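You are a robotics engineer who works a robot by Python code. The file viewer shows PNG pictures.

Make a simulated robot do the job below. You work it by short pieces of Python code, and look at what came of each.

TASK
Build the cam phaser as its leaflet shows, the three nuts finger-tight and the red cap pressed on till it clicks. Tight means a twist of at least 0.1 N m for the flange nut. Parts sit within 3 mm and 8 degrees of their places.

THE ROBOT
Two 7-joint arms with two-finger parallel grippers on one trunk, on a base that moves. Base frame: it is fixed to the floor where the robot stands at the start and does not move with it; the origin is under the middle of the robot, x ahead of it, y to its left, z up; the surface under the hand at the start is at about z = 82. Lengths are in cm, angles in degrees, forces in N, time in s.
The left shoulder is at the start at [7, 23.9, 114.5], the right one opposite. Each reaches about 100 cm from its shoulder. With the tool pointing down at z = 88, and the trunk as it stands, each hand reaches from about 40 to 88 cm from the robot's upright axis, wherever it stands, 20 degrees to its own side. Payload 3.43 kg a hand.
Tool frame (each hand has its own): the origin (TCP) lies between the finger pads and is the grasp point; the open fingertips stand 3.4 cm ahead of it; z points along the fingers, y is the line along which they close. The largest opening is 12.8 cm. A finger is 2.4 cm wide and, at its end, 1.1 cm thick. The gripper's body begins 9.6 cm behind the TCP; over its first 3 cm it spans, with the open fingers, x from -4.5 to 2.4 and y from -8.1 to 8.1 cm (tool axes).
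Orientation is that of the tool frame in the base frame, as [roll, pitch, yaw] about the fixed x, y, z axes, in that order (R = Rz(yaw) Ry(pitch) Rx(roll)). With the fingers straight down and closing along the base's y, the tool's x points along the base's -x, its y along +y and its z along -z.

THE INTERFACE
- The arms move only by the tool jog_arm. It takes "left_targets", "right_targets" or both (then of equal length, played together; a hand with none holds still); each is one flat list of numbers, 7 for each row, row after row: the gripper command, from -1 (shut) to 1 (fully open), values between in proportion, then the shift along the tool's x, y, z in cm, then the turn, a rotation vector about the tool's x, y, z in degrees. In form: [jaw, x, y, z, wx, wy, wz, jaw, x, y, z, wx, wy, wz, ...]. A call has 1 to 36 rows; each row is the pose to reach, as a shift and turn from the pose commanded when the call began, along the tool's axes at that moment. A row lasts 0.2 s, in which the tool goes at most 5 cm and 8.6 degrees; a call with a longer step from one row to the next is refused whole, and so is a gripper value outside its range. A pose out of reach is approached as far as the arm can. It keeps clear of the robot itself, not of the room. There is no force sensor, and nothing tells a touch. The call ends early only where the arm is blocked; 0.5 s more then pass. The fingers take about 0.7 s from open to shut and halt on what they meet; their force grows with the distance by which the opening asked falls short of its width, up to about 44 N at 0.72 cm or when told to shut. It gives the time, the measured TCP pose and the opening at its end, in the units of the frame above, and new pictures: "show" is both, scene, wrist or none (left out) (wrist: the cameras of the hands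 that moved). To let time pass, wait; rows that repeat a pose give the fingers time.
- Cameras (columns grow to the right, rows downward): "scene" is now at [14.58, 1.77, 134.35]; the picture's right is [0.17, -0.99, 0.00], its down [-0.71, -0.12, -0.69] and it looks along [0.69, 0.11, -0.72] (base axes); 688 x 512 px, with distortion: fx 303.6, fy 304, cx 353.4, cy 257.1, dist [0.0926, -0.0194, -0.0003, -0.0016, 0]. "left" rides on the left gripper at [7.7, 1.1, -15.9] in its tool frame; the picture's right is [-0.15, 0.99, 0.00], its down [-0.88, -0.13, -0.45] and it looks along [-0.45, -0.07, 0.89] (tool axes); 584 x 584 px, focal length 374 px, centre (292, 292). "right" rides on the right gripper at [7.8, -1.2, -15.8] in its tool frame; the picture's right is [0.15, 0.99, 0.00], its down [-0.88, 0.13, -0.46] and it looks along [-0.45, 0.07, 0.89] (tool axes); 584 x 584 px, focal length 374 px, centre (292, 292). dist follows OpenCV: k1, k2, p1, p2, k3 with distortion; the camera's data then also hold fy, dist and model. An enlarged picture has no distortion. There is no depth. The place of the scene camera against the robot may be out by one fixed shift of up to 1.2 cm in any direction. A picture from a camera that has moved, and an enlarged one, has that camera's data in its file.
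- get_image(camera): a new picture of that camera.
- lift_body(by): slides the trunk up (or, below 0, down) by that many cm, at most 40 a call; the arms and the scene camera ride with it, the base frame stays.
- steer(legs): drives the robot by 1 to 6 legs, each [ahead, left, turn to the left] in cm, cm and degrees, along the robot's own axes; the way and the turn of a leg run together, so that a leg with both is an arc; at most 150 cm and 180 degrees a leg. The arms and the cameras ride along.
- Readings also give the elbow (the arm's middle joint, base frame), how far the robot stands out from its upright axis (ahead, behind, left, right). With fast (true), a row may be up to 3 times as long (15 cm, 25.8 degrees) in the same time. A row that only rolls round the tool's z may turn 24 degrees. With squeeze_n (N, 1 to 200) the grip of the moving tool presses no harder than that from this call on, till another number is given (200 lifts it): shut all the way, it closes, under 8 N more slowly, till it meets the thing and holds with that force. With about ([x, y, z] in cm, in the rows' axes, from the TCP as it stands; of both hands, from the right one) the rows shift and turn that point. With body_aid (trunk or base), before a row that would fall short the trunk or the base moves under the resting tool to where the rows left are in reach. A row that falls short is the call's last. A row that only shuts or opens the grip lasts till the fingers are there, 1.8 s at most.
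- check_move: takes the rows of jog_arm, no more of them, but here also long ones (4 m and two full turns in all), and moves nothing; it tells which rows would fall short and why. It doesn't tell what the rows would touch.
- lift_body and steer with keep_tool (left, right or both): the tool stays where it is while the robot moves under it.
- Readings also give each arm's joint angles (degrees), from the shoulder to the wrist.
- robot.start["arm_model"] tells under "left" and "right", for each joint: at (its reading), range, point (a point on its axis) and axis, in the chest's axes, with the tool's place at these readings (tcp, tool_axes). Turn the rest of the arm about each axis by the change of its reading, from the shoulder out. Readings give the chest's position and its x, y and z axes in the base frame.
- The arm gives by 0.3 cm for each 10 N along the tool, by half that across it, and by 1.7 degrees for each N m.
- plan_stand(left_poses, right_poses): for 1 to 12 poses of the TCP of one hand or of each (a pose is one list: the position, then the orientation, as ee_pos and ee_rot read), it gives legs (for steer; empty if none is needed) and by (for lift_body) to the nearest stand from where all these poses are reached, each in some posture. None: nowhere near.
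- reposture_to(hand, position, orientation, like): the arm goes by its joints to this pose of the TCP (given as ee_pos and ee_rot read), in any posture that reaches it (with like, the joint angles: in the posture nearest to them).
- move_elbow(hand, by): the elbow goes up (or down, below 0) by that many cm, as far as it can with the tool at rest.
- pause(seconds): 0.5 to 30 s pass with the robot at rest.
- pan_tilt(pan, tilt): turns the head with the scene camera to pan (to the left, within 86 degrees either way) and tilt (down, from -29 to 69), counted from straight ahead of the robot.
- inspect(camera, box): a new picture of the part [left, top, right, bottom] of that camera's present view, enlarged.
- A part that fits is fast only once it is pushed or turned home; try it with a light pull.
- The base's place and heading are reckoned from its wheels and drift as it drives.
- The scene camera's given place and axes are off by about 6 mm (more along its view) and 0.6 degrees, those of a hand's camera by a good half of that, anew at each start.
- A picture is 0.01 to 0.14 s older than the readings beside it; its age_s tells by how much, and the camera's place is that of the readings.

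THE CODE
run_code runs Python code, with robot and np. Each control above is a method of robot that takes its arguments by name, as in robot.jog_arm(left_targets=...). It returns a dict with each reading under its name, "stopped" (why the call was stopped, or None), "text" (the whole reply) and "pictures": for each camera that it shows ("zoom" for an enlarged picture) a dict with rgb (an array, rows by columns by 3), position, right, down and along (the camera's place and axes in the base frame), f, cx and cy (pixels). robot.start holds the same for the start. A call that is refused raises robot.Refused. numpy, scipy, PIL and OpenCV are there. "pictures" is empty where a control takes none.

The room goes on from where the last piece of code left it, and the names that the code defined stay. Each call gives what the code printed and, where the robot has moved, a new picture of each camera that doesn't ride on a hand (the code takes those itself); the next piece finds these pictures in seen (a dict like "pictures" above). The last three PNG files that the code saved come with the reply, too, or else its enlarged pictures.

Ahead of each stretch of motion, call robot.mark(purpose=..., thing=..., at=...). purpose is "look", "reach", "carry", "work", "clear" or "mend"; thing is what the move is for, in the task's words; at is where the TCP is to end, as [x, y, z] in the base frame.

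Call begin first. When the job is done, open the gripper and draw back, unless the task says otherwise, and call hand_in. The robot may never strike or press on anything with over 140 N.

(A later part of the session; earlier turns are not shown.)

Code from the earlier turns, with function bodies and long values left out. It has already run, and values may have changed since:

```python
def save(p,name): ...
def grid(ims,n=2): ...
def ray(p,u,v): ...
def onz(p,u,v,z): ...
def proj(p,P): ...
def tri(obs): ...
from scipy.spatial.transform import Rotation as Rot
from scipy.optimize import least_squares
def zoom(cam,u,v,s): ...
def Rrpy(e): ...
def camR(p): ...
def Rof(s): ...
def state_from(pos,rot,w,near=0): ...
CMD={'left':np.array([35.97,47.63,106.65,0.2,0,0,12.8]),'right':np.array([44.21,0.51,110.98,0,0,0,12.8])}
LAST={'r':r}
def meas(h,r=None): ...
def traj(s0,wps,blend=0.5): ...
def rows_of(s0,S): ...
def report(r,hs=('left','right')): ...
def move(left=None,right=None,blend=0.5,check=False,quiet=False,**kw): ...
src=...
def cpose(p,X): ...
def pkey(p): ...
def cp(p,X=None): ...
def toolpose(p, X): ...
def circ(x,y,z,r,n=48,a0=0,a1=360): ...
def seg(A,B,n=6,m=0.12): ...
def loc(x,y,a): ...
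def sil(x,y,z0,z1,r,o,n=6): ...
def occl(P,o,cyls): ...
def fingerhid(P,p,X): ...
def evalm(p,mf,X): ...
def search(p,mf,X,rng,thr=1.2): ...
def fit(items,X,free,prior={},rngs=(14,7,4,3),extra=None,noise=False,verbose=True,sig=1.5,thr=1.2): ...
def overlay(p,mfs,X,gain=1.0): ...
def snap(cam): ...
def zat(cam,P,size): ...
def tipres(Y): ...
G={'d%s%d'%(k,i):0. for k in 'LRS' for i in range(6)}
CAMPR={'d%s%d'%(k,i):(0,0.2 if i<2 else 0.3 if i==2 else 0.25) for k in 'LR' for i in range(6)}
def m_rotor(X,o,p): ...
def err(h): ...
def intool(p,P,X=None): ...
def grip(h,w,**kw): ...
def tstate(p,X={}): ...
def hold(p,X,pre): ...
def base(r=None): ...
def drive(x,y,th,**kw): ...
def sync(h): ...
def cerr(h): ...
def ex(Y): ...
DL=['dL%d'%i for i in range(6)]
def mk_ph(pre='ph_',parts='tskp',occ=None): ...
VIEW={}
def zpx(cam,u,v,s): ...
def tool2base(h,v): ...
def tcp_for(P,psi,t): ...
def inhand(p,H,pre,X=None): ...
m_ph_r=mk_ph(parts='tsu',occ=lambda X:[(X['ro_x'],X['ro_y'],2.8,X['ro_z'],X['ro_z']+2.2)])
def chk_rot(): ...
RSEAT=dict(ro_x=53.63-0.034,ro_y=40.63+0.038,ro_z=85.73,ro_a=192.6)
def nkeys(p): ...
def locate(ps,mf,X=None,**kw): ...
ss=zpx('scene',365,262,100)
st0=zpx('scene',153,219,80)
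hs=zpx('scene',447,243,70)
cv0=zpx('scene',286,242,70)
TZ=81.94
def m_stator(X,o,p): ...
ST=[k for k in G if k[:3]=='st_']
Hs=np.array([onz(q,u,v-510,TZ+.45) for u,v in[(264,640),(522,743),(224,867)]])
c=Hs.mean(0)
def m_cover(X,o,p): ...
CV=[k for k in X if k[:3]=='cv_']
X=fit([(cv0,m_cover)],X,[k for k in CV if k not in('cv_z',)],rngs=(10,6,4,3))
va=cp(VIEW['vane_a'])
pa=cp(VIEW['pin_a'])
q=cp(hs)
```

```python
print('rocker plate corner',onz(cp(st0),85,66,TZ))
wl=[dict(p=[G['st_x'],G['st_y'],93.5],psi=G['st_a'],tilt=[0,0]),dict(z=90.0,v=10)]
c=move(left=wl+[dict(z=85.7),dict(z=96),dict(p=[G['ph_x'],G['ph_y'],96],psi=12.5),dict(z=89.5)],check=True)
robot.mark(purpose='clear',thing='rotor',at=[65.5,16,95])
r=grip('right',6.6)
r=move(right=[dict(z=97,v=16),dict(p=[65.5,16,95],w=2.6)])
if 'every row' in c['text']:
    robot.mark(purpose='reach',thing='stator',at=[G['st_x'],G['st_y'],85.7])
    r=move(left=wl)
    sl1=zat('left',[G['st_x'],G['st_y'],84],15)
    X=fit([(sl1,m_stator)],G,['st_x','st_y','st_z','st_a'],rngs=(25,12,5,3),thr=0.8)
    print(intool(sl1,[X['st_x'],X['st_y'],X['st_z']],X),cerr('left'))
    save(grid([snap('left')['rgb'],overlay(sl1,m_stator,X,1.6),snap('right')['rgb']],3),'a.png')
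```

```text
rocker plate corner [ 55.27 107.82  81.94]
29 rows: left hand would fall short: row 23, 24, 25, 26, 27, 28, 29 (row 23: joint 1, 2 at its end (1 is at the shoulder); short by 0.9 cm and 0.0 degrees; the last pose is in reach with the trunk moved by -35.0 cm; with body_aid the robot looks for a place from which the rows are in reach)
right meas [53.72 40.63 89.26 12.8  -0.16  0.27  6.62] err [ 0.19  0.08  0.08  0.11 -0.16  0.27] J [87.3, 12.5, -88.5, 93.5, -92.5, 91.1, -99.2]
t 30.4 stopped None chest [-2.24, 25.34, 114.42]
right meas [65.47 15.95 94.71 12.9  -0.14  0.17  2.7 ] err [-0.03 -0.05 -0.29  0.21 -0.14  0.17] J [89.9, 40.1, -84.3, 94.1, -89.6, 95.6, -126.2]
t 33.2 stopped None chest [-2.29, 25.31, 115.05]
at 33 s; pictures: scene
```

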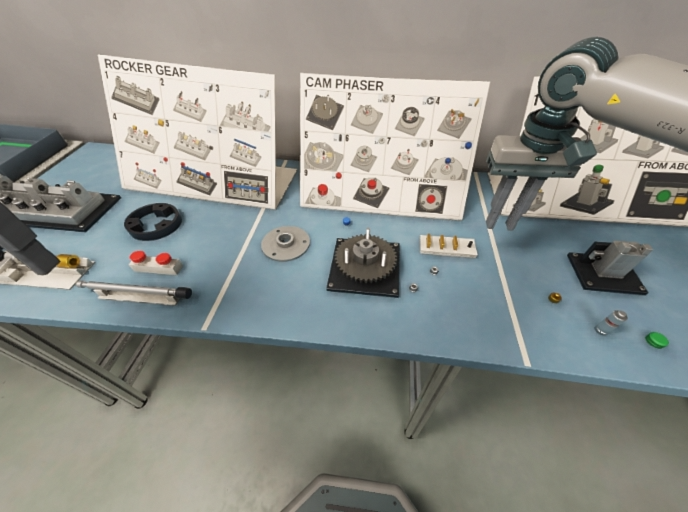

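```python
AM=robot.start['arm_model']
def chest(r=None):
    r=r or LAST['r']; return np.array(r['chest position']),np.array(r['chest axes']).T
def fk(h,q,allp=False):
    m=AM[h]; R=np.eye(3); t=np.zeros(3); pts=[]
    for i in range(7):
        pt=np.array(m['point'][i]); ax=np.array(m['axis'][i]); ax=ax/np.linalg.norm(ax); pts.append(R@pt+t)
        Ri=Rot.from_rotvec(ax*(q[i]-m['at'][i]),degrees=True).as_matrix(); t=t+R@(pt-Ri@pt); R=R@Ri
    c,Rc=chest(); P=c+Rc@(R@np.array(m['tcp'])+t); Rt=Rc@R@np.array(m['tool_axes']).T
    return (P,Rt,[c+Rc@p for p in pts]) if allp else (P,Rt)
def ik(h,s,q0,wt=0.02):
    lo,hi=np.array(AM[h]['range']).T; Rg=Rof(s)
    def f(q):
        P,R=fk(h,q); return np.r_[P-s[:3],Rot.from_matrix(Rg.T@R).as_rotvec(degrees=True)*0.5,(q-q0)*wt*0.1]
    so=least_squares(f,np.clip(q0,lo+4,hi-4),bounds=(lo+3,hi-3)); return so.x,np.linalg.norm(so.fun[:6])
qL=np.array(LAST['r']['left_joint angles']); print(fk('left',qL)[0],meas('left'))
U=np.array([np.cos(np.radians(12.5)),np.sin(np.radians(12.5)),0]); W=np.array([-U[1],U[0],0])
goal=np.array([G['st_x']-2,G['st_y']-1,101,G['st_a'],0,0])
for q0 in([88,45,-88,95,90,-92,100],[88,45,-88,95,-90,92,-80],[88,45,88,95,90,92,-80],[70,55,-70,90,100,-85,50]):
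    q,e=ik('left',goal,np.array(q0,float)); print(q,round(e,2),'elbow',fk('left',q,True)[2][3])
    if e<0.3:
        for nm,s in[('ph',[G['ph_x'],G['ph_y'],89.5,12.5,0,0]),('st',[G['st_x'],G['st_y'],85.7,15,0,0])]: print('   ',nm,*ik('left',np.array(s),q))
        for t in np.linspace(0,1,9):
            P,R,pts=fk('left',qL+(q-qL)*t,True); print('      ',np.array([P@U,P@W,P[2]]),R[:,2],round(state_from(P,Rot.from_matrix(R).as_euler('xyz',degrees=True),0)[3]))
```

```text
[ 21.8   79.24 107.03] [ 22.09  79.54 106.68  12.7   -0.12   0.08  12.84]
[  96.61   60.13  -85.25   75.15   90.56 -100.95   17.57] 0.0 elbow [ 14.67  89.83 118.18]
    ph [ 85.38  19.62 -86.66  98.27  85.94 -92.34  78.34] 0.0008916657491504794
    st [ 83.27  57.81 -88.1   70.11  87.96 -85.19  14.73] 0.0001698223229348973
       [ 38.43  72.64 107.03] [ 0. -0. -1.] 13
       [ 40.26  76.91 105.68] [ 0.08 -0.06 -0.99] 18
       [ 42.44  80.05 103.28] [ 0.13 -0.12 -0.98] 22
       [ 45.34  81.82 100.42] [ 0.15 -0.18 -0.97] 23
       [49.01 82.28 97.82] [ 0.15 -0.21 -0.97] 23
       [53.29 81.75 96.12] [ 0.12 -0.22 -0.97] 22
       [57.87 80.7  95.84] [ 0.08 -0.19 -0.98] 19
       [62.39 79.67 97.37] [ 0.04 -0.12 -0.99] 17
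       [ 66.51  79.07 101.  ] [-0.  0. -1.] 15
[  96.6    60.12  -85.25   75.13  -89.45  100.93 -162.45] 0.0 elbow [ 14.68  89.82 118.18]
    ph [  85.37   19.62  -86.66   98.25  -94.06   92.33 -101.68] 0.0008917934726736994
    st [  83.26   57.8   -88.1    70.08  -92.03   85.18 -165.29] 0.00016982113870308153
       [ 38.43  72.64 107.03] [ 0. -0. -1.] 13
       [ 52.42  80.17 109.95] [ 0.55  0.18 -0.81] -11
       [ 61.68  85.28 117.11] [ 0.88  0.27 -0.4 ] -44
       [ 66.27  84.86 123.51] [0.99 0.14 0.01] -91
       [ 68.01  78.89 125.13] [ 0.97 -0.18  0.19] -154
       [ 68.38  70.91 120.26] [ 0.85 -0.53  0.05] 134
       [ 68.11  66.47 110.64] [ 0.64 -0.69 -0.35] 79
       [ 67.58  69.59 101.86] [ 0.35 -0.49 -0.8 ] 41
       [ 66.51  79.07 101.  ] [-0.  0. -1.] 15
[ 93.99  -4.59  80.92  75.13  88.56 100.13 111.38] 0.0 elbow [ 40.86  59.05 118.6 ]
    ph [100.81 -20.   144.    40.73  49.4   90.57 169.  ] 18.574112338992546
    st [ 83.    -3.15  87.62  70.08  97.28  89.52 115.59] 0.00014547647025707632
       [ 38.43  72.64 107.03] [ 0. -0. -1.] 13
       [ 52.68  66.83 121.23] [ 0.73 -0.23 -0.65] 20
       [ 53.34  68.4  144.39] [ 0.93 -0.34  0.17] 29
       [ 40.65  80.88 161.05] [ 0.49 -0.18  0.86] 84
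       [ 25.7  100.03 159.79] [-0.22  0.22  0.95] 78
       [ 21.51 115.72 141.68] [-0.65  0.62  0.44] 34
       [ 32.53 118.26 118.51] [-0.59  0.75 -0.3 ] 28
       [ 51.61 104.41 103.18] [-0.24  0.49 -0.84] 24
       [ 66.51  79.07 101.  ] [-0.  0. -1.] 15
[  89.51   59.46  -73.44   75.15   85.55 -105.5    17.41] 0.0 elbow [ 15.21  89.72 115.85]
    ph [  78.66   18.73  -77.31   98.27   80.51 -100.27   77.39] 0.0008523586885793972
    st [ 76.59  57.32 -76.32  70.11  82.49 -89.71  14.35] 0.00016891964777972964
       [ 38.43  72.64 107.03] [ 0. -0. -1.] 13
       [ 40.48  76.98 105.97] [ 0.08 -0.05 -1.  ] 17
       [ 42.75  80.34 103.93] [ 0.13 -0.09 -0.99] 21
       [ 45.61  82.44 101.37] [ 0.15 -0.13 -0.98] 22
       [49.17 83.24 98.94] [ 0.15 -0.16 -0.97] 23
       [53.33 82.93 97.24] [ 0.13 -0.17 -0.98] 21
       [57.83 81.87 96.78] [ 0.09 -0.15 -0.98] 19
       [62.33 80.45 97.95] [ 0.04 -0.1  -0.99] 17
       [ 66.51  79.07 101.  ] [-0.  0. -1.] 15
at 33 s; pictures: none, as the robot has not moved
```

```python
robot.mark(purpose='reach',thing='stator',at=[G['st_x'],G['st_y'],85.7])
gp=[G['st_x']-1.0,G['st_y']-0.4,100.0]
r=robot.reposture_to(hand='left',position=gp,orientation=[180,0,G['st_a']-180],like=[92,60,-82,73,89,-100,16]); LAST['r']=r
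CMD['left']=np.array([*gp,G['st_a'],0,0,12.8]); report(r,['left']); print(r['text'])
sl0=zat('left',[G['st_x'],G['st_y'],84],15)
X=fit([(sl0,m_stator)],G,['st_x','st_y','st_z','st_a'],rngs=(25,12,5,3),thr=0.8)
print(intool(sl0,[X['st_x'],X['st_y'],X['st_z']],X),cerr('left'))
save(grid([snap('left')['rgb'],overlay(sl0,m_stator,X,1.6),snap('right')['rgb']],3),'a.png')
```

```text
left meas [48.9  92.11 99.98 14.8  -0.15  0.17 12.84] err [ 0.08 -0.08 -0.02 -0.15 -0.15  0.17] J [92.1, 59.0, -78.1, 73.4, 87.1, -103.4, 16.3]
t 38.3 stopped None chest [-2.16, 25.35, 114.59]
clock: 38.3
left_ee_pos: [48.9, 92.11, 99.98]
left_ee_rot: [-179.9, -0.2, -165.2]
left_gripper_width: 12.84
left_joint angles: [92.1, 59.0, -78.1, 73.4, 87.1, -103.4, 16.3]
left_elbow: [15.55, 89.37, 116.09]
right_ee_pos: [65.49, 15.92, 94.89]
right_ee_rot: [-179.8, -0.2, -167.2]
right_gripper_width: 2.7
right_joint angles: [90.3, 40.2, -84.2, 94.4, -89.4, 96.0, -126.0]
right_elbow: [48.75, -13.34, 115.34]
trunk travel left (down, up): [-63.0, 31.0]
robot x, y, heading: [-2.86, 25.12, 12.6]
stands out: [70.0, 29.9, 66.5, 56.6]
chest position: [-2.16, 25.35, 114.59]
chest axes: [[0.976, 0.2179, -0.0043], [-0.2179, 0.976, -0.0009], [0.004, 0.0018, 1.0]]
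head pan, tilt: [6.0, 48.1]
st_x=49.871(0.006) st_y=92.887(0.004) st_z=81.987(0.020) st_a=15.132(0.075)
  pts/med px [(240, 0.24)]
[-1.06  0.3  17.94] [ 0.1   0.16 -0.07  0.04 -0.07 -0.02]
at 38 s; pictures: scene, a.png
```

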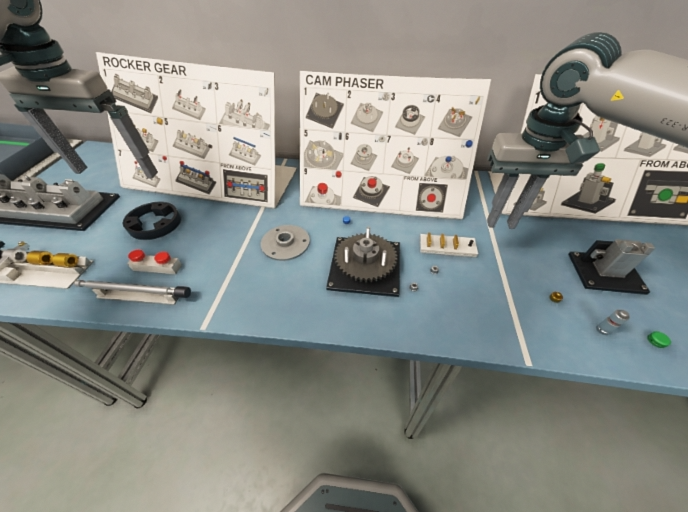

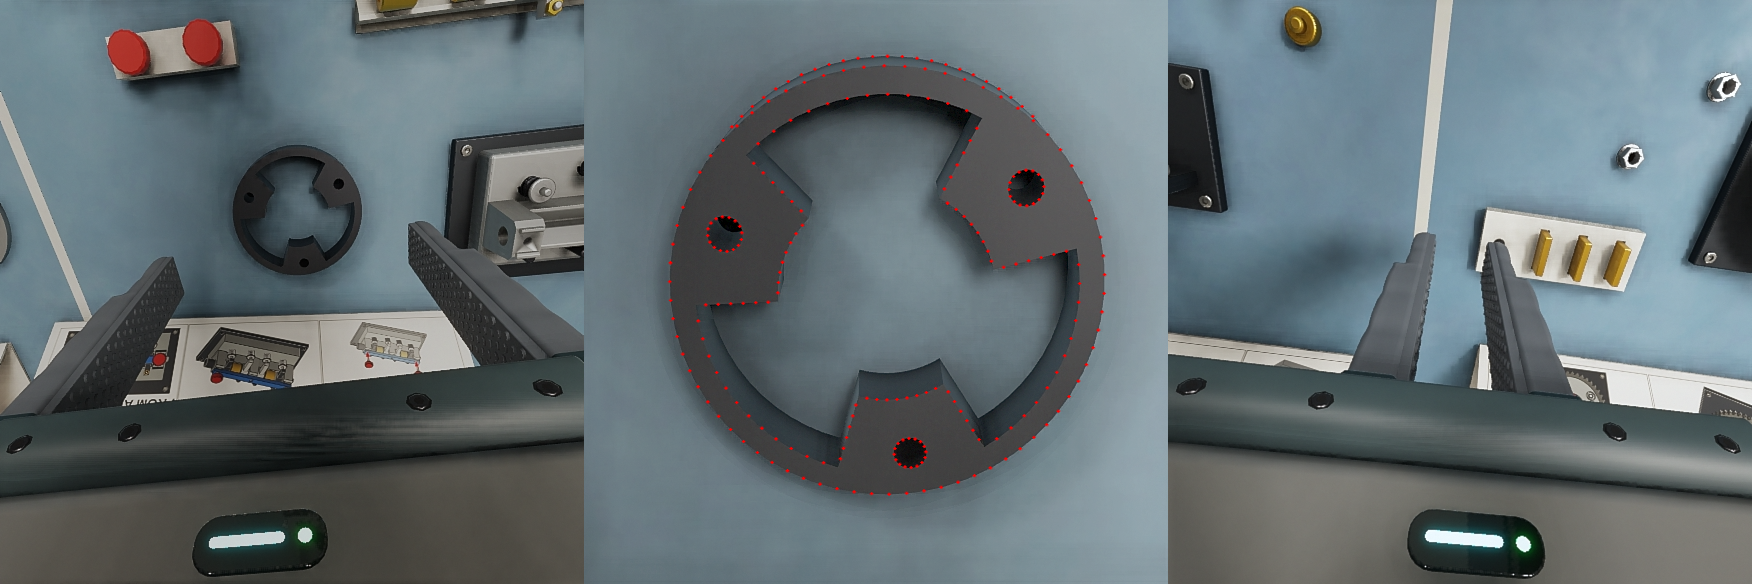

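```python
G.update(X); VIEW['hold_r1']=zpx('right',395,250,180); VIEW['nuts_r1']=zpx('right',505,122,150)
t=intool(sl0,[X['st_x'],X['st_y'],X['st_z']],X); tp=CMD['left'][:3]+tool2base('left',t-[0,0,3.72])
c=move(left=[dict(p=tp),dict(z=96),dict(p=[G['ph_x'],G['ph_y'],96],psi=12.5),dict(z=89.5)],check=True)
r=move(left=[dict(p=tp+[0,0,5],v=16),dict(p=tp,v=8)])
sl1=zat('left',[G['st_x'],G['st_y'],84],15)
X=fit([(sl1,m_stator)],G,['st_x','st_y','st_z','st_a'],rngs=(25,12,5,3),thr=0.8)
print(intool(sl1,[X['st_x'],X['st_y'],X['st_z']],X),cerr('left'))
X=fit([(sl0,m_stator),(sl1,m_stator),(st0,m_stator)],X,ST+DL,{**CAMPR,'st_z':(TZ,0.05),**{k:(G[k],0.1) for k in DL}},extra=tipres,noise=True,rngs=(8,5,3),thr=0.8)
print(intool(sl1,[X['st_x'],X['st_y'],X['st_z']],X))
save(grid([overlay(sl1,m_stator,X,1.6)],1),'a.png')
```

```text
22 rows: every row is in reach
left meas [49.81 92.67 85.65 14.8  -0.15  0.17 12.84] err [ 0.04 -0.08 -0.13 -0.15 -0.15  0.17] J [79.4, 58.3, -80.1, 71.5, 84.5, -89.0, 15.0]
t 40.5 stopped None chest [-2.05, 25.43, 114.71]
st_x=49.726(0.005) st_y=92.636(0.004) st_z=81.826(0.011) st_a=15.126(0.076)
  pts/med px [(240, 0.24)]
[0.04 0.11 3.83] [ 0.03 -0.21 -0.12  0.02 -0.12  0.17]
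st_x=49.719(0.064) st_y=92.687(0.057) st_z=81.921(0.048) st_h=2.182(0.015) st_a=15.196(0.133) st_R=5.569(0.018) st_rw=4.929(0.017) st_ri=2.799(0.011) st_d=4.383(0.015) st_rh=0.436(0.005) st_la=24.038(0.072) dL0=0.058(0.038) dL1=0.040(0.038) dL2=-0.021(0.065) dL3=-0.038(0.082) dL4=-0.137(0.086) dL5=-0.210(0.076)
  pts/med px [(125, 0.9), (240, 0.13), (240, 0.1)]
[0.04 0.12 3.81]
at 41 s; pictures: scene, a.png
```

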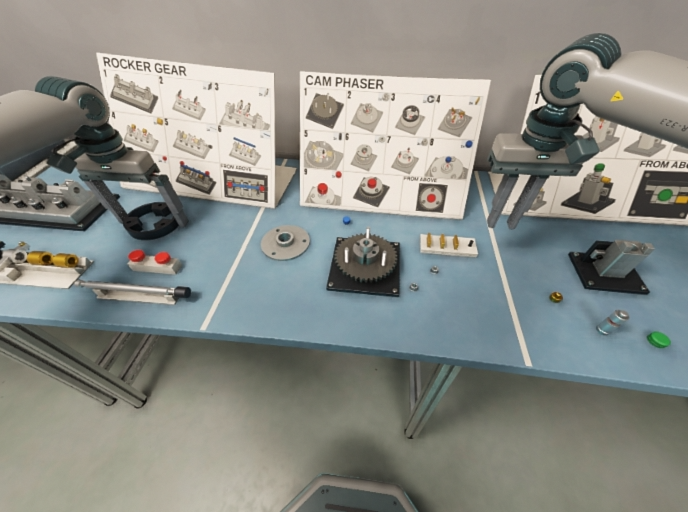

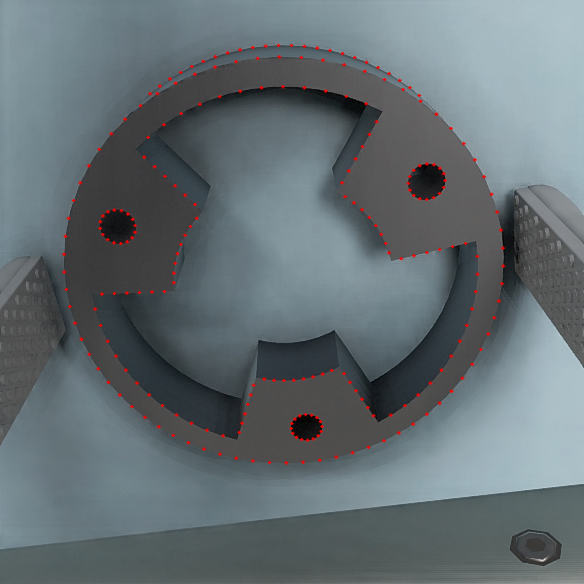

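```python
for k in ST: G[k]=X[k]
r=grip('left',0)
sl2=zat('left',[G['st_x'],G['st_y'],84],15)
X=fit([(sl2,m_stator)],G,['st_x','st_y','st_z','st_a'],rngs=(15,8,5,3),thr=0.8); H_st=hold(sl2,X,'st_'); print(H_st)
psi=G['ph_a']-180-H_st['a']; tp=tcp_for([G['ph_x'],G['ph_y'],90.5],psi,H_st['t'])
robot.mark(purpose='carry',thing='stator',at=[G['ph_x'],G['ph_y'],89.55])
r=move(left=[dict(z=93,v=14),dict(p=[52,70,96.3],v=20),dict(p=[tp[0],tp[1]+1,96.3],psi=psi,v=20),dict(p=tp,v=8)],blend=0.6)
def occ_st(X): 
    out=[]
    for a in np.arange(0,360,6):
        c=loc(X['st_x'],X['st_y'],a)(5.25,0,0); out.append((c[0],c[1],.42,X['st_z'],X['st_z']+2.2))
    for k in range(3):
        for rr,da,ra in[(3.5,-12,.85),(3.5,12,.85),(4.4,-12,1.05),(4.4,12,1.05)]:
            c=loc(X['st_x'],X['st_y'],X['st_a']+120*k+da)(rr,0,0); out.append((c[0],c[1],ra,X['st_z'],X['st_z']+2.2))
    return out
def both(*ms):
    def m(X,o,p):
        C=[];cy=[]
        for f in ms: a,b=f(X,o,p); C+=a; cy+=b
        return C,cy
    return m
m_ph_s=both(mk_ph(parts='tsu',occ=occ_st),m_rotor)
def chk_st(hz=90):
    z=zat('left',[G['ph_x']-1,G['ph_y'],hz-2],17)
    X=fit([(z,m_stator)],inhand(z,H_st,'st_'),['st_x','st_y','st_z','st_a'],rngs=(10,5,3),thr=0.8); Hn=hold(z,X,'st_'); print(Hn)
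    X=locate([z],m_ph_s,X,rngs=(10,6,4,3)); X=fit([(z,m_stator)],inhand(z,Hn,'st_',X),['st_x','st_y','st_z','st_a'],rngs=(5,3),thr=0.8)
    print('off',np.array([X['st_x']-X['ph_x'],X['st_y']-X['ph_y'],X['st_z']-X['ph_z'],X['st_a']+180-X['ph_a']]),'tool',tstate(z,X))
    save(overlay(z,[m_stator,m_ph_s],X,1.5),'a.png'); return X
X=chk_st()
```

```text
left meas [49.83 92.64 85.63 14.8  -0.05  0.19 11.09] err [ 0.06 -0.11 -0.15 -0.15 -0.05  0.19] J [79.3, 58.2, -80.1, 71.6, 84.4, -89.0, 15.0]
t 41.5 stopped None chest [-2.06, 25.41, 114.72]
st_x=49.861(0.005) st_y=92.654(0.004) st_z=81.916(0.012) st_a=15.089(0.075)
  pts/med px [(232, 0.21)]
{'t': array([ 0.04, -0.01,  3.79]), 'a': np.float64(0.11485156236418703)}
left meas [53.83 40.79 94.32 12.4   0.15  0.24 11.09] err [0.16 0.14 0.03 0.01 0.15 0.24] J [86.4, 19.3, -80.4, 99.0, 87.7, -98.9, 79.1]
t 46.6 stopped None chest [-2.04, 25.3, 115.16]
st_x=53.906(0.005) st_y=40.784(0.004) st_z=90.519(0.011) st_a=12.838(0.073)
  pts/med px [(228, 0.24)]
{'t': array([ 0.04, -0.01,  3.79]), 'a': np.float64(0.10907996669764053)}
loc [-0.14 -0.05  0.02  0.09  0.1  -0.24]
st_x=53.763(0.005) st_y=40.741(0.004) st_z=90.540(0.011) st_a=12.566(0.073)
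  pts/med px [(228, 0.25)]
off [0.13 0.11 4.81 0.07] tool [53.81 40.75 94.33 12.49  0.15  0.16 11.09]
at 47 s; pictures: scene, a.png
```

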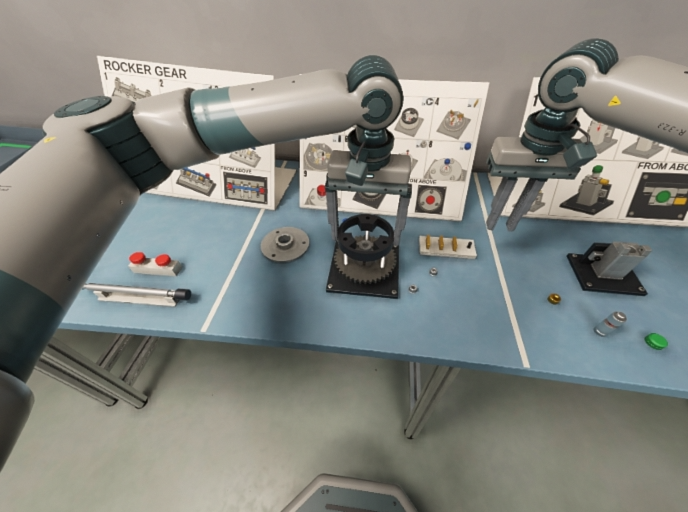

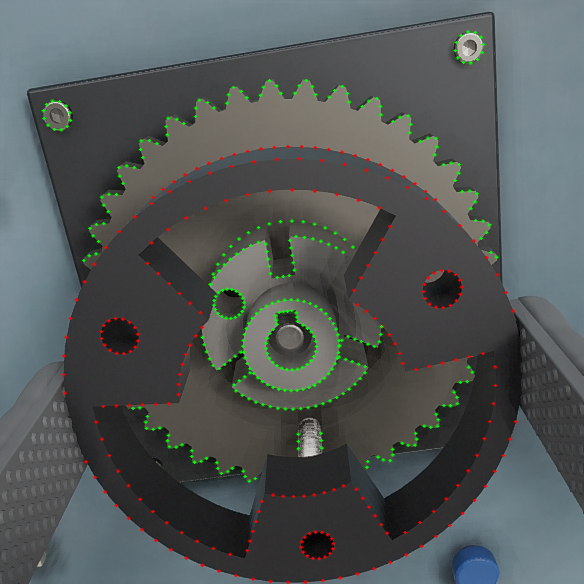

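```python
r=move(left=[dict(d=[-0.13,-0.11,-0.7],psi=CMD['left'][3]-0.07,v=2.5)])
X=chk_st()
```

```text
left meas [53.53 40.55 93.62 12.5   0.15  0.24 11.09] err [-0.01  0.01  0.03  0.18  0.15  0.24] J [85.8, 19.3, -80.7, 99.5, 87.1, -98.5, 79.5]
t 47.7 stopped None chest [-2.03, 25.29, 115.16]
st_x=53.617(0.005) st_y=40.688(0.004) st_z=89.743(0.012) st_a=12.651(0.076)
  pts/med px [(232, 0.25)]
{'t': array([ 0.05, -0.01,  3.78]), 'a': np.float64(0.0654222065775869)}
loc [-0.05 -0.06  0.13 -0.06  0.13 -0.06]
st_x=53.567(0.005) st_y=40.625(0.004) st_z=89.869(0.012) st_a=12.601(0.075)
  pts/med px [(232, 0.23)]
off [-0.06 -0.    4.14  0.1 ] tool [53.61 40.63 93.66 12.53  0.2   0.12 11.09]
at 48 s; pictures: scene, a.png
```

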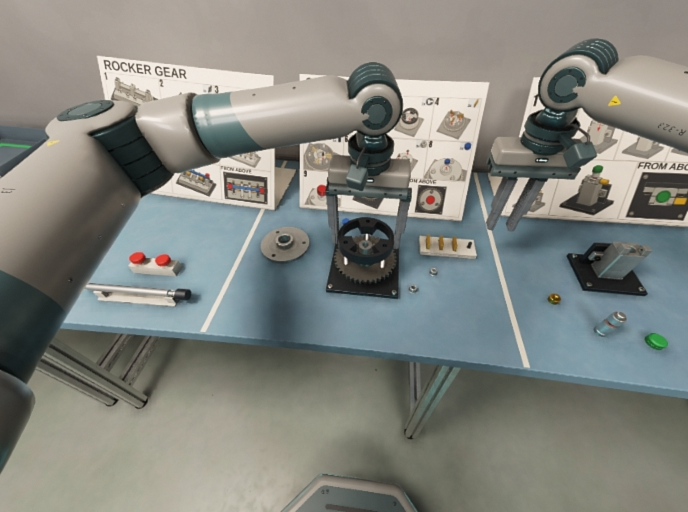

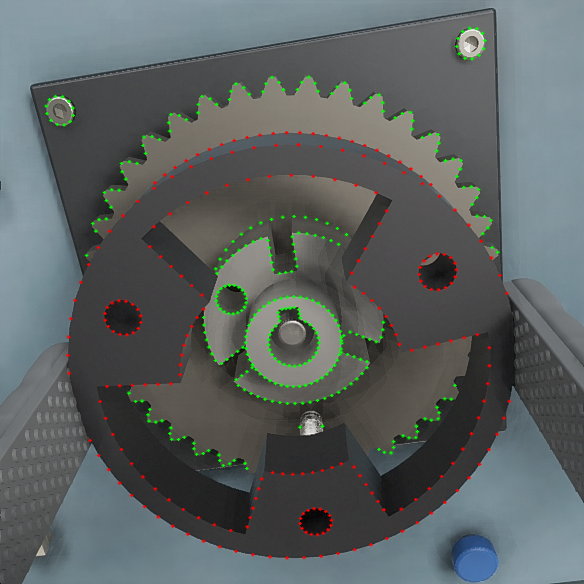

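```python
r=move(left=[dict(d=[0.05,0,-0.15],v=2),dict(d=[0,0,-0.95],v=2)],blend=0.3)
X=chk_st()
```

```text
left meas [53.61 40.45 92.57 12.3   0.27  0.16 11.09] err [ 0.02 -0.09  0.08 -0.02  0.27  0.16] J [85.0, 19.2, -81.2, 99.6, 86.1, -98.0, 79.5]
t 49.0 stopped None chest [-2.0, 25.31, 115.16]
st_x=53.640(0.006) st_y=40.573(0.004) st_z=88.667(0.012) st_a=12.598(0.081)
  pts/med px [(231, 0.26)]
{'t': array([ 0.05, -0.01,  3.78]), 'a': np.float64(0.04293658371558173)}
loc [-0.06 -0.01  0.2   0.01  0.11 -0.15]
st_x=53.579(0.005) st_y=40.568(0.004) st_z=88.858(0.012) st_a=12.443(0.079)
  pts/med px [(231, 0.25)]
off [-0.05 -0.06  3.13 -0.06] tool [53.62 40.57 92.65 12.4   0.34  0.03 11.09]
at 49 s; pictures: scene, a.png
```

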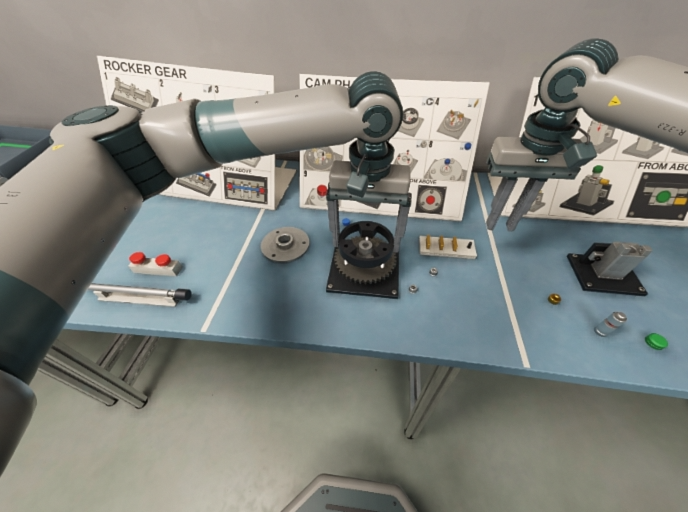

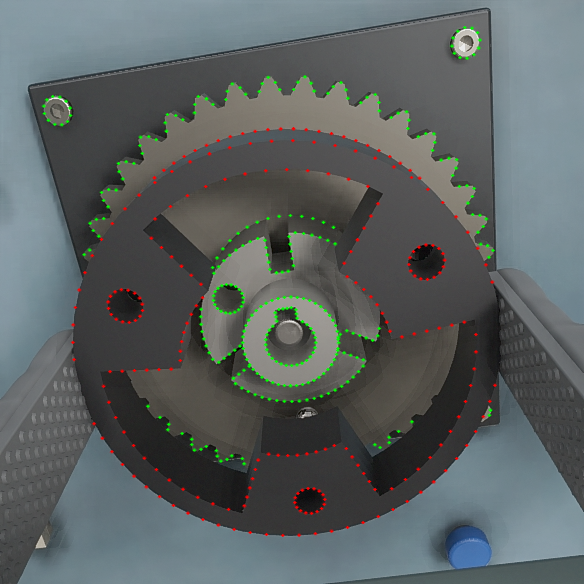

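```python
r=move(left=[dict(d=[0.03,0.07,-0.6],v=3),dict(d=[0,0,-1.0],v=2.5)],blend=0.3)
X=chk_st(88); hgt=X['st_z']-X['ph_z']
if hgt<1.8:
    r=move(left=[dict(d=[0,0,-hgt-0.2],v=3)],blend=0.3); X=chk_st(88)
```

```text
left meas [53.63 40.6  90.84 12.5   0.15  0.24 11.09] err [ 0.01 -0.01 -0.05  0.18  0.15  0.24] J [84.1, 19.4, -82.4, 99.5, 85.2, -96.5, 79.3]
t 50.2 stopped None chest [-1.89, 25.22, 115.04]
st_x=53.632(0.005) st_y=40.596(0.004) st_z=87.021(0.012) st_a=12.783(0.089)
  pts/med px [(227, 0.22)]
{'t': array([ 0.04, -0.01,  3.78]), 'a': np.float64(0.11344008930191762)}
loc [-0.05  0.    0.09  0.01  0.11 -0.17]
st_x=53.583(0.005) st_y=40.601(0.004) st_z=87.106(0.012) st_a=12.614(0.089)
  pts/med px [(228, 0.22)]
off [-0.05 -0.03  1.38  0.11] tool [53.63 40.61 90.89 12.5   0.17  0.12 11.09]
left meas [53.61 40.62 89.61 12.5  -0.02  0.1  11.09] err [-0.01  0.01  0.3   0.18 -0.02  0.1 ] J [82.9, 19.5, -82.9, 99.3, 84.0, -95.7, 79.0]
t 51.5 stopped None chest [-1.91, 25.22, 115.05]
st_x=53.674(0.006) st_y=40.552(0.005) st_z=85.714(0.014) st_a=12.868(0.096)
  pts/med px [(222, 0.22)]
{'t': array([ 0.04, -0.01,  3.79]), 'a': np.float64(0.1456877351941106)}
loc [-0.06  0.05  0.05  0.01  0.03 -0.2 ]
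st_x=53.619(0.006) st_y=40.606(0.005) st_z=85.764(0.014) st_a=12.654(0.096)
  pts/med px [(223, 0.23)]
off [-0.01 -0.02  0.03  0.15] tool [53.66 40.62 89.56 12.52 -0.01  0.17 11.09]
at 51 s; pictures: scene, a.png
```

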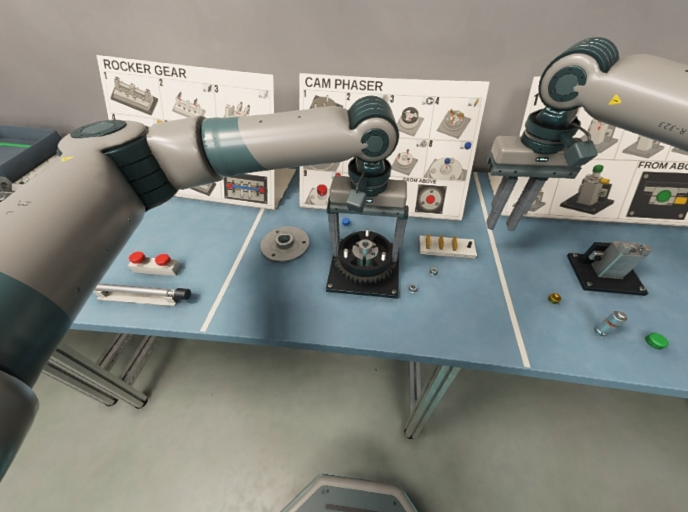

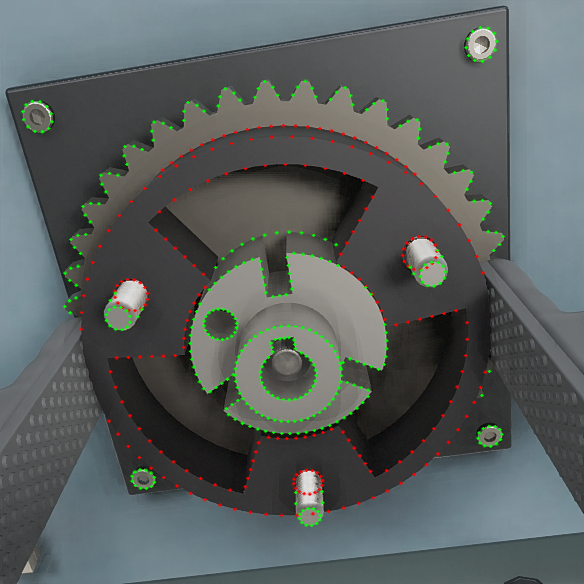

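```python
for k in('st_x','st_y','st_a'): G[k]=X[k]
G['st_z']=G['ph_z']
VIEW['blue_l']=zpx('left',415,425,60) if False else None
robot.mark(purpose='clear',thing='stator',at=[51.5,72,97])
r=grip('left',12.6)
r=move(left=[dict(z=97,v=14),dict(p=[51.5,72,97],w=12.8)])
def mk_vane(pre,bottom=False):
    def m(X,o,p):
        x,y,z,a=[X[pre+k] for k in 'xyza']; f=loc(x,y,a); l=X['V_l']/2; t=X['V_t']/2; zb=z-(X['V_h'] if bottom else 1.45); b=0.02
        C=[]; ol=np.array([(o[0]-x)*np.cos(np.radians(a))+(o[1]-y)*np.sin(np.radians(a)),-(o[0]-x)*np.sin(np.radians(a))+(o[1]-y)*np.cos(np.radians(a))])
        su=np.sign(ol[0]); sv=np.sign(ol[1])
        for s in(1,-1): C.append(seg(f(-l,s*t,z-b),f(l,s*t,z-b),12,.06)); C.append(seg(f(s*l,-t,z-b),f(s*l,t,z-b),4,.25))
        if abs(ol[1])>t+1: 
            C+=[seg(f(su*l,-sv*t,zb),f(su*l,-sv*t,z),6),seg(f(-su*l,sv*t,zb),f(-su*l,sv*t,z),6),seg(f(su*l,sv*t,zb),f(su*l,sv*t,z),6)]
        else: C+=[seg(f(su*l,s*t,zb),f(su*l,s*t,z),6) for s in(1,-1)]
        if bottom: C.append(seg(f(su*l,-t,zb),f(su*l,t,zb),5,.25))
        return C,[]
    return m
def mk_pin(pre='pn_',bottom=False):
    def m(X,o,p):
        x,y,z=[X[pre+k] for k in 'xyz']; b=np.degrees(np.arctan2(o[1]-y,o[0]-x)); r=X['N_r']
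        C=[circ(x,y,z-0.06,r-0.01,14,b+95,b+265)]+sil(x,y,z-(X['N_h']-.1 if bottom else 1.35),z-.1,r,o,8)
        if bottom: C.append(circ(x,y,z-X['N_h']+.06,r-.01,10,b-80,b+80))
        return C,[]
    return m
def m_holder(X,o,p):
    f=loc(X['ho_x'],X['ho_y'],X['ho_a']); z=X['ho_z']; a,b=X['ho_u'],X['ho_w']
    return [seg(f(-a,-b,z),f(-a,b,z),20,.03),seg(f(a,-b,z),f(a,b,z),20,.03),seg(f(-a,-b,z),f(a,-b,z),8),seg(f(-a,b,z),f(a,b,z),8)],[]
q=cp(hs); X=dict(G)
for n,(A,B) in enumerate([((874,239),(868,147)),((1007,250),(996,157)),((1140,261),(1126,168))]):
    a=onz(q,A[0]-688,A[1],84.7); b=onz(q,B[0]-688,B[1],84.7); c=(a+b)/2
    X.update({'v%d_x'%n:c[0],'v%d_y'%n:c[1],'v%d_z'%n:84.7,'v%d_a'%n:12.5}); print(c,np.linalg.norm(a-b))
X.update(V_l=3.1,V_t=0.58,V_h=2.1,N_r=0.39,N_h=2.1,pn_x=66.48,pn_y=19.72,pn_z=84.6)
cs=np.array([onz(q,u-688,v,83.15) for u,v in[(783,158),(1306,201),(1336,354),(790,311)]]); c=cs.mean(0); print(c,cs@U,cs@W)
X.update(ho_x=c[0],ho_y=c[1],ho_z=83.15,ho_a=12.5,ho_u=np.ptp(cs@U)/2,ho_w=np.ptp(cs@W)/2)
mv=[mk_vane('v%d_'%n) for n in range(3)]; m_pin=mk_pin(); m_all=both(*mv,m_pin,m_holder)
VK=['v%d_%s'%(n,k) for n in range(3) for k in 'xyza']+['V_l','V_t','N_r','pn_x','pn_y','pn_z','ho_x','ho_y','ho_z','ho_a','ho_u','ho_w']
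items=[(hs,m_all),(VIEW['hold_r1'],m_all),(VIEW['vane_a'],m_all),(VIEW['pin_a'],m_all)]
for p,m in items[1:]: X=locate([p],m,X,rngs=(20,12,6))
pr={k:(G[k],0.03) for k in nkeys(hs)}
X=fit(items,X,VK,rngs=(8,5,3),noise=True,extra=lambda Y:[(Y[k]-m)/s for k,(m,s) in pr.items()])
save(grid([overlay(p,m,X) for p,m in items]),'a.png')
```

```text
left meas [53.67 40.62 89.36 12.5   0.05  0.22 12.6 ] err [0.05 0.01 0.05 0.18 0.05 0.22] J [82.8, 19.5, -83.0, 99.2, 84.0, -95.6, 78.9]
t 52.0 stopped None chest [-1.99, 25.12, 115.26]
left meas [51.49 71.9  97.03 12.5   0.    0.   12.6 ] err [-0.01 -0.1   0.03  0.18  0.    0.  ] J [87.9, 50.3, -77.6, 95.5, 89.6, -100.8, 44.9]
t 55.7 stopped None chest [-2.02, 25.26, 114.94]
[64.37 28.74 84.7 ] 3.0580045544787193
[65.03 25.82 84.7 ] 3.068841010091931
[65.67 22.9  84.7 ] 3.051114137951134
[65.39 24.34 83.15] [71.64 71.63 66.64 66.53] [15.8   3.39  3.45 15.81]
loc [-0.19 -0.04  0.09 -0.09  0.1  -0.06]
loc [-0.1  -0.01  0.01 -0.12 -0.   -0.03]
loc [-0.09 -0.05  0.02 -0.02 -0.13 -0.01]
v0_x=64.538(0.062) v0_y=28.774(0.037) v0_z=84.565(0.067) v0_a=12.652(0.166) v1_x=65.185(0.063) v1_y=25.849(0.036) v1_z=84.555(0.069) v1_a=12.547(0.259) v2_x=65.840(0.064) v2_y=22.925(0.036) v2_z=84.542(0.072) v2_a=12.405(0.261) V_l=3.108(0.011) V_t=0.588(0.004) N_r=0.392(0.003) pn_x=66.528(0.072) pn_y=19.711(0.036) pn_z=84.564(0.079) ho_x=65.478(0.064) ho_y=24.384(0.036) ho_z=83.077(0.072) ho_a=12.549(0.081) ho_u=2.508(0.007) ho_w=6.192(0.013)
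  pts/med px [(233, 0.32), (192, 0.17), (66, 0.27), (48, 0.22)]
at 56 s; pictures: scene, a.png
```

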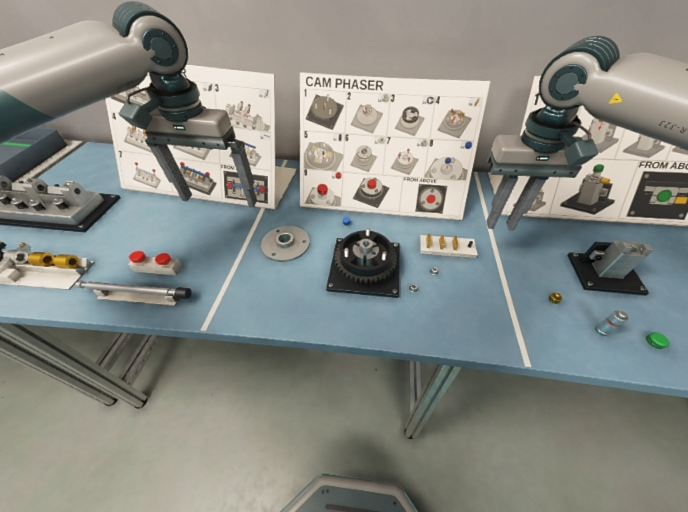

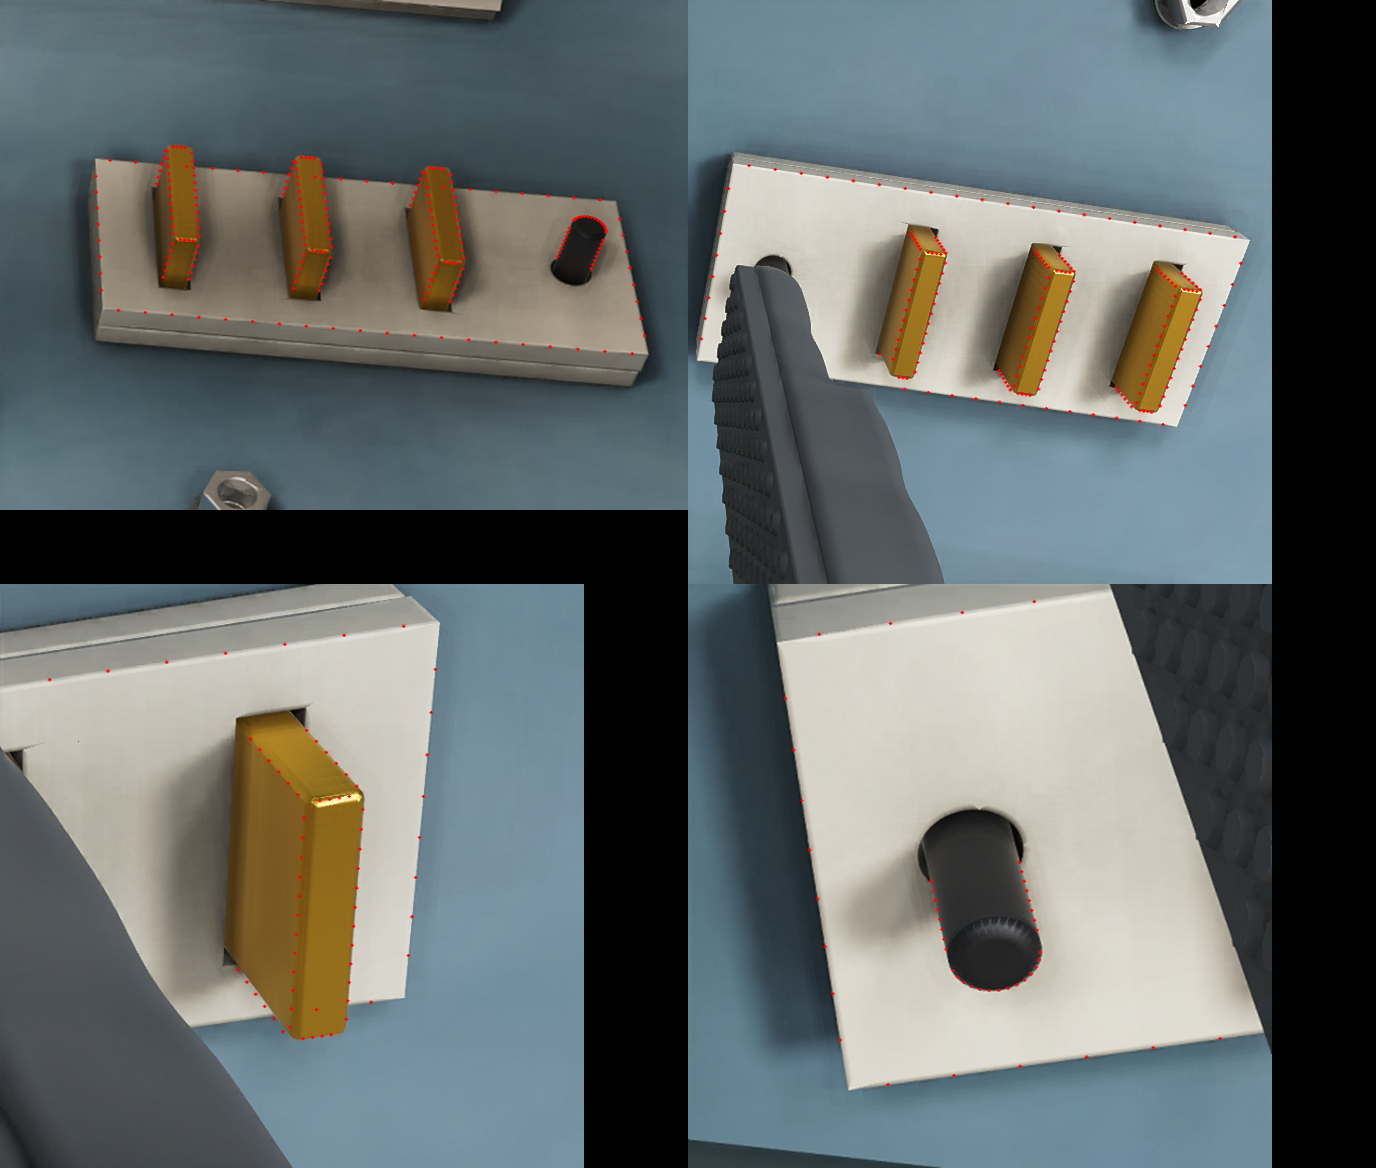

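```python
G.update(X)
def vane_reach(n,via=[]):
    pre='v%d_'%n; tp=np.array([G[pre+'x'],G[pre+'y'],G[pre+'z']-0.9+3.4])
    robot.mark(purpose='reach',thing='vane',at=tp.tolist())
    tp=tp-ERR['right']
    move(right=via+[dict(p=tp+[0,0,3.2],psi=G[pre+'a'],w=1.9,v=20),dict(p=tp,v=7)])
    return vane_look(n)
def vane_look(n):
    pre='v%d_'%n; z=zat('right',[G[pre+'x'],G[pre+'y'],84.0],9)
    X=locate([z],both(*mv[:n+1],m_pin,m_holder),rngs=(16,8,5,3))
    X=fit([(z,mv[n])],X,[pre+'x',pre+'y',pre+'a'],rngs=(6,4,3))
    t=intool(z,[X[pre+'x'],X[pre+'y'],X[pre+'z']],X); print('in tool',t,'da',X[pre+'a']-tstate(z,X)[3],'true err',(tstate(z,X)-CMD['right'])[:6])
    save(overlay(z,[mv[n],m_holder],X),'a.png'); return z,X,t
ERR={'right':np.array([0.05,0.05,-0.08]),'left':np.zeros(3)}
z,X,t=vane_reach(2)
```

```text
right meas [65.87 22.78 87.03 12.3   0.2   0.04  1.91] err [ 0.08 -0.1  -0.09 -0.11  0.2   0.04] J [83.9, 32.1, -86.6, 89.5, -95.2, 89.7, -122.5]
t 57.7 stopped None chest [-2.02, 25.29, 114.94]
loc [-0.06 -0.04  0.09  0.03  0.03 -0.03]
v2_x=65.828(0.010) v2_y=22.928(0.005) v2_a=12.740(0.263)
  pts/med px [(42, 0.24)]
in tool [0.03 0.04 2.53] da 0.320810299105883 true err [ 0.07 -0.   -0.05  0.01  0.52 -0.1 ]
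at 58 s; pictures: scene, a.png
```

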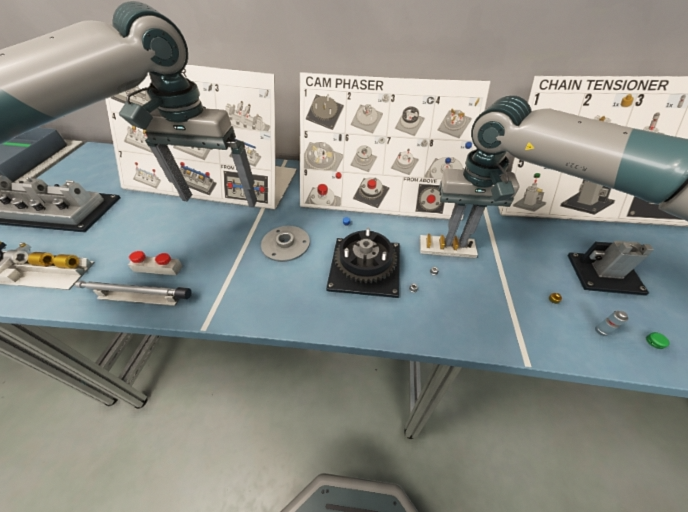

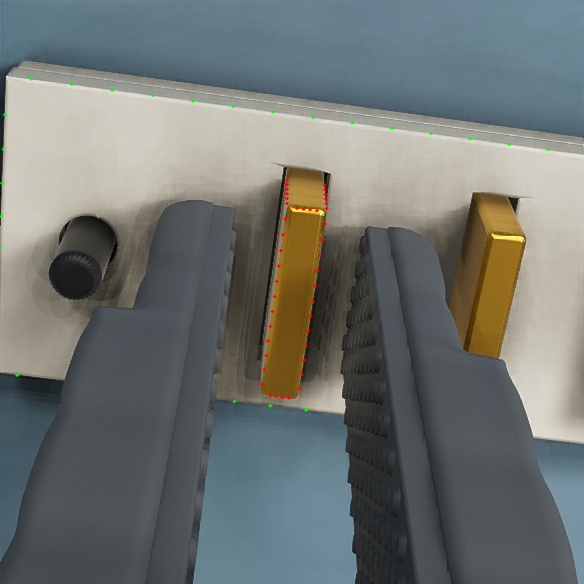

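```python
G.update({k:X[k] for k in('v2_x','v2_y','v2_a')})
def occ_asm(X): return occ_st(X)+[(X['ro_x'],X['ro_y'],2.68,X['ro_z'],X['ro_z']+2.12),(X['ro_x'],X['ro_y'],1.33,X['ro_z'],X['ro_z']+3.78)]
_mp=mk_ph(parts='tsu')
def m_asm(X,o,p):
    Y=dict(X); Y['zlo']=2.25; Y['ro_nobot']=1
    C1,c1=_mp(Y,o,p); C2,c2=m_rotor(Y,o,p); C3,_=m_stator(Y,o,p)
    C3=[c for c in C3 if not(len(c[0])==16)]
    cy=c1+c2+[(X['st_x'],X['st_y'],5.5,X['st_z'],X['st_z']+2.1)]
    if 'hv_x' in X and X.get('hv_on',0):
        for u in np.arange(-1.3,1.31,0.26):
            c=loc(X['hv_x'],X['hv_y'],X['hv_a'])(u,0,0); cy.append((c[0],c[1],.42,X['hv_z']-2.1,X['hv_z']))
    return C1+C2+C3,cy
m_hv=mk_vane('hv_',True)
def slot(k,X=None):
    X=X or G; a=X['ro_a']+120*k; return loc(X['ro_x'],X['ro_y'],a)(3.24,0,0)[:2],a
def vane_chk(k,Hv,fitH=False):
    c,a=slot(k); s=tstate(snap('right')); zv=zat('right',s[:3]-[0,0,3.6],5.5); za=zat('right',[G['ph_x'],G['ph_y'],88],15)
    X=inhand(zv,Hv,'hv_'); X['hv_on']=1
    X=fit([(zv,m_hv)],X,['hv_x','hv_y','hv_a','hv_z']+(['V_h'] if fitH else []),{'hv_z':(X['hv_z'],0.02)},rngs=(10,6,4,3)); Hn=hold(zv,X,'hv_'); print(Hn)
    X=locate([za,zv],m_asm,X,rngs=(12,6,4,3)); X=inhand(zv,Hn,'hv_',X)
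    X=fit([(za,m_asm),(zv,m_asm)],X,['ro_x','ro_y','ro_a'],rngs=(4,3))
    c,a=slot(k,X); d=np.r_[c-[X['hv_x'],X['hv_y']],0]; da=(a-X['hv_a']+90)%180-90; hb=X['hv_z']-X['V_h']-X['ro_z']-X['ro_hb']
    print('need',d,'in tool',Rof(CMD['right']).T@d,'da',round(da,2),'bottom above rotor top',round(hb,2),'tool',tstate(zv,X))
    save(grid([overlay(zv,[m_hv,m_asm],X,1.3),overlay(za,[m_hv,m_asm],X,1.3)]),'a.png'); return X,d,da,hb,Hn
def vane_carry(n,k,psi,z,X):
    pre='v%d_'%n; t=intool(z,[X[pre+'x'],X[pre+'y'],X[pre+'z']],X); Hv=dict(t=t*[1,0,1],a=0.)
    grip('right',0)
    c,a=slot(k); tp=tcp_for([c[0],c[1],G['ro_z']+G['ro_hb']+0.7+G['V_h']],psi,Hv['t'])
    robot.mark(purpose='carry',thing='vane',at=(tp-[0,0,1.7]).tolist())
    tp=tp-ERR['right']; p0=CMD['right'][:3].copy(); dr=(tp-p0)*[1,1,0]; dr/=np.linalg.norm(dr)
    move(right=[dict(d=[0,0,2.5],v=8),dict(p=[*(p0+dr*4)[:2],95.6],v=18),dict(p=[tp[0],tp[1],95.6],psi=psi,v=18),dict(p=tp,v=7)])
    return Hv
Hv=vane_carry(2,0,G['ro_a']-180,z,X)
X,d,da,hb,Hv=vane_chk(0,Hv,True)
```

```text
right meas [65.86 22.81 87.02 12.3   0.08  0.12  0.48] err [ 0.07 -0.07 -0.1  -0.11  0.08  0.12] J [83.9, 32.0, -86.6, 89.4, -95.1, 89.8, -122.5]
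t 58.3 stopped None chest [-2.02, 25.3, 114.94]
right meas [50.44 39.95 93.23 12.3   0.08  0.12  0.48] err [ 0.03  0.03 -0.04 -0.3   0.08  0.12] J [89.9, 13.4, -85.9, 100.3, -89.6, 93.7, -92.9]
t 61.4 stopped None chest [-2.17, 25.31, 114.45]
hv_x=50.279(0.018) hv_y=40.050(0.065) hv_a=14.049(2.544) hv_z=90.742(0.020) V_h=2.106(0.036)
  pts/med px [(23, 0.48)]
{'t': array([0.05, 0.04, 2.53]), 'a': np.float64(1.6860412132381626)}
loc [ 0.2  -0.04 -0.   -0.06  0.15 -0.04]
ro_x=53.596(0.000) ro_y=40.668(0.000) ro_a=192.600(0.000)
  pts/med px [(300, 0.5), (28, 0.62)]
need [-0.04 -0.05  0.  ] in tool [ 0.05 -0.04 -0.  ] da -1.41 bottom above rotor top 0.77 tool [50.53 39.97 93.27 12.32  0.31  0.13  0.48]
at 61 s; pictures: scene, a.png
```

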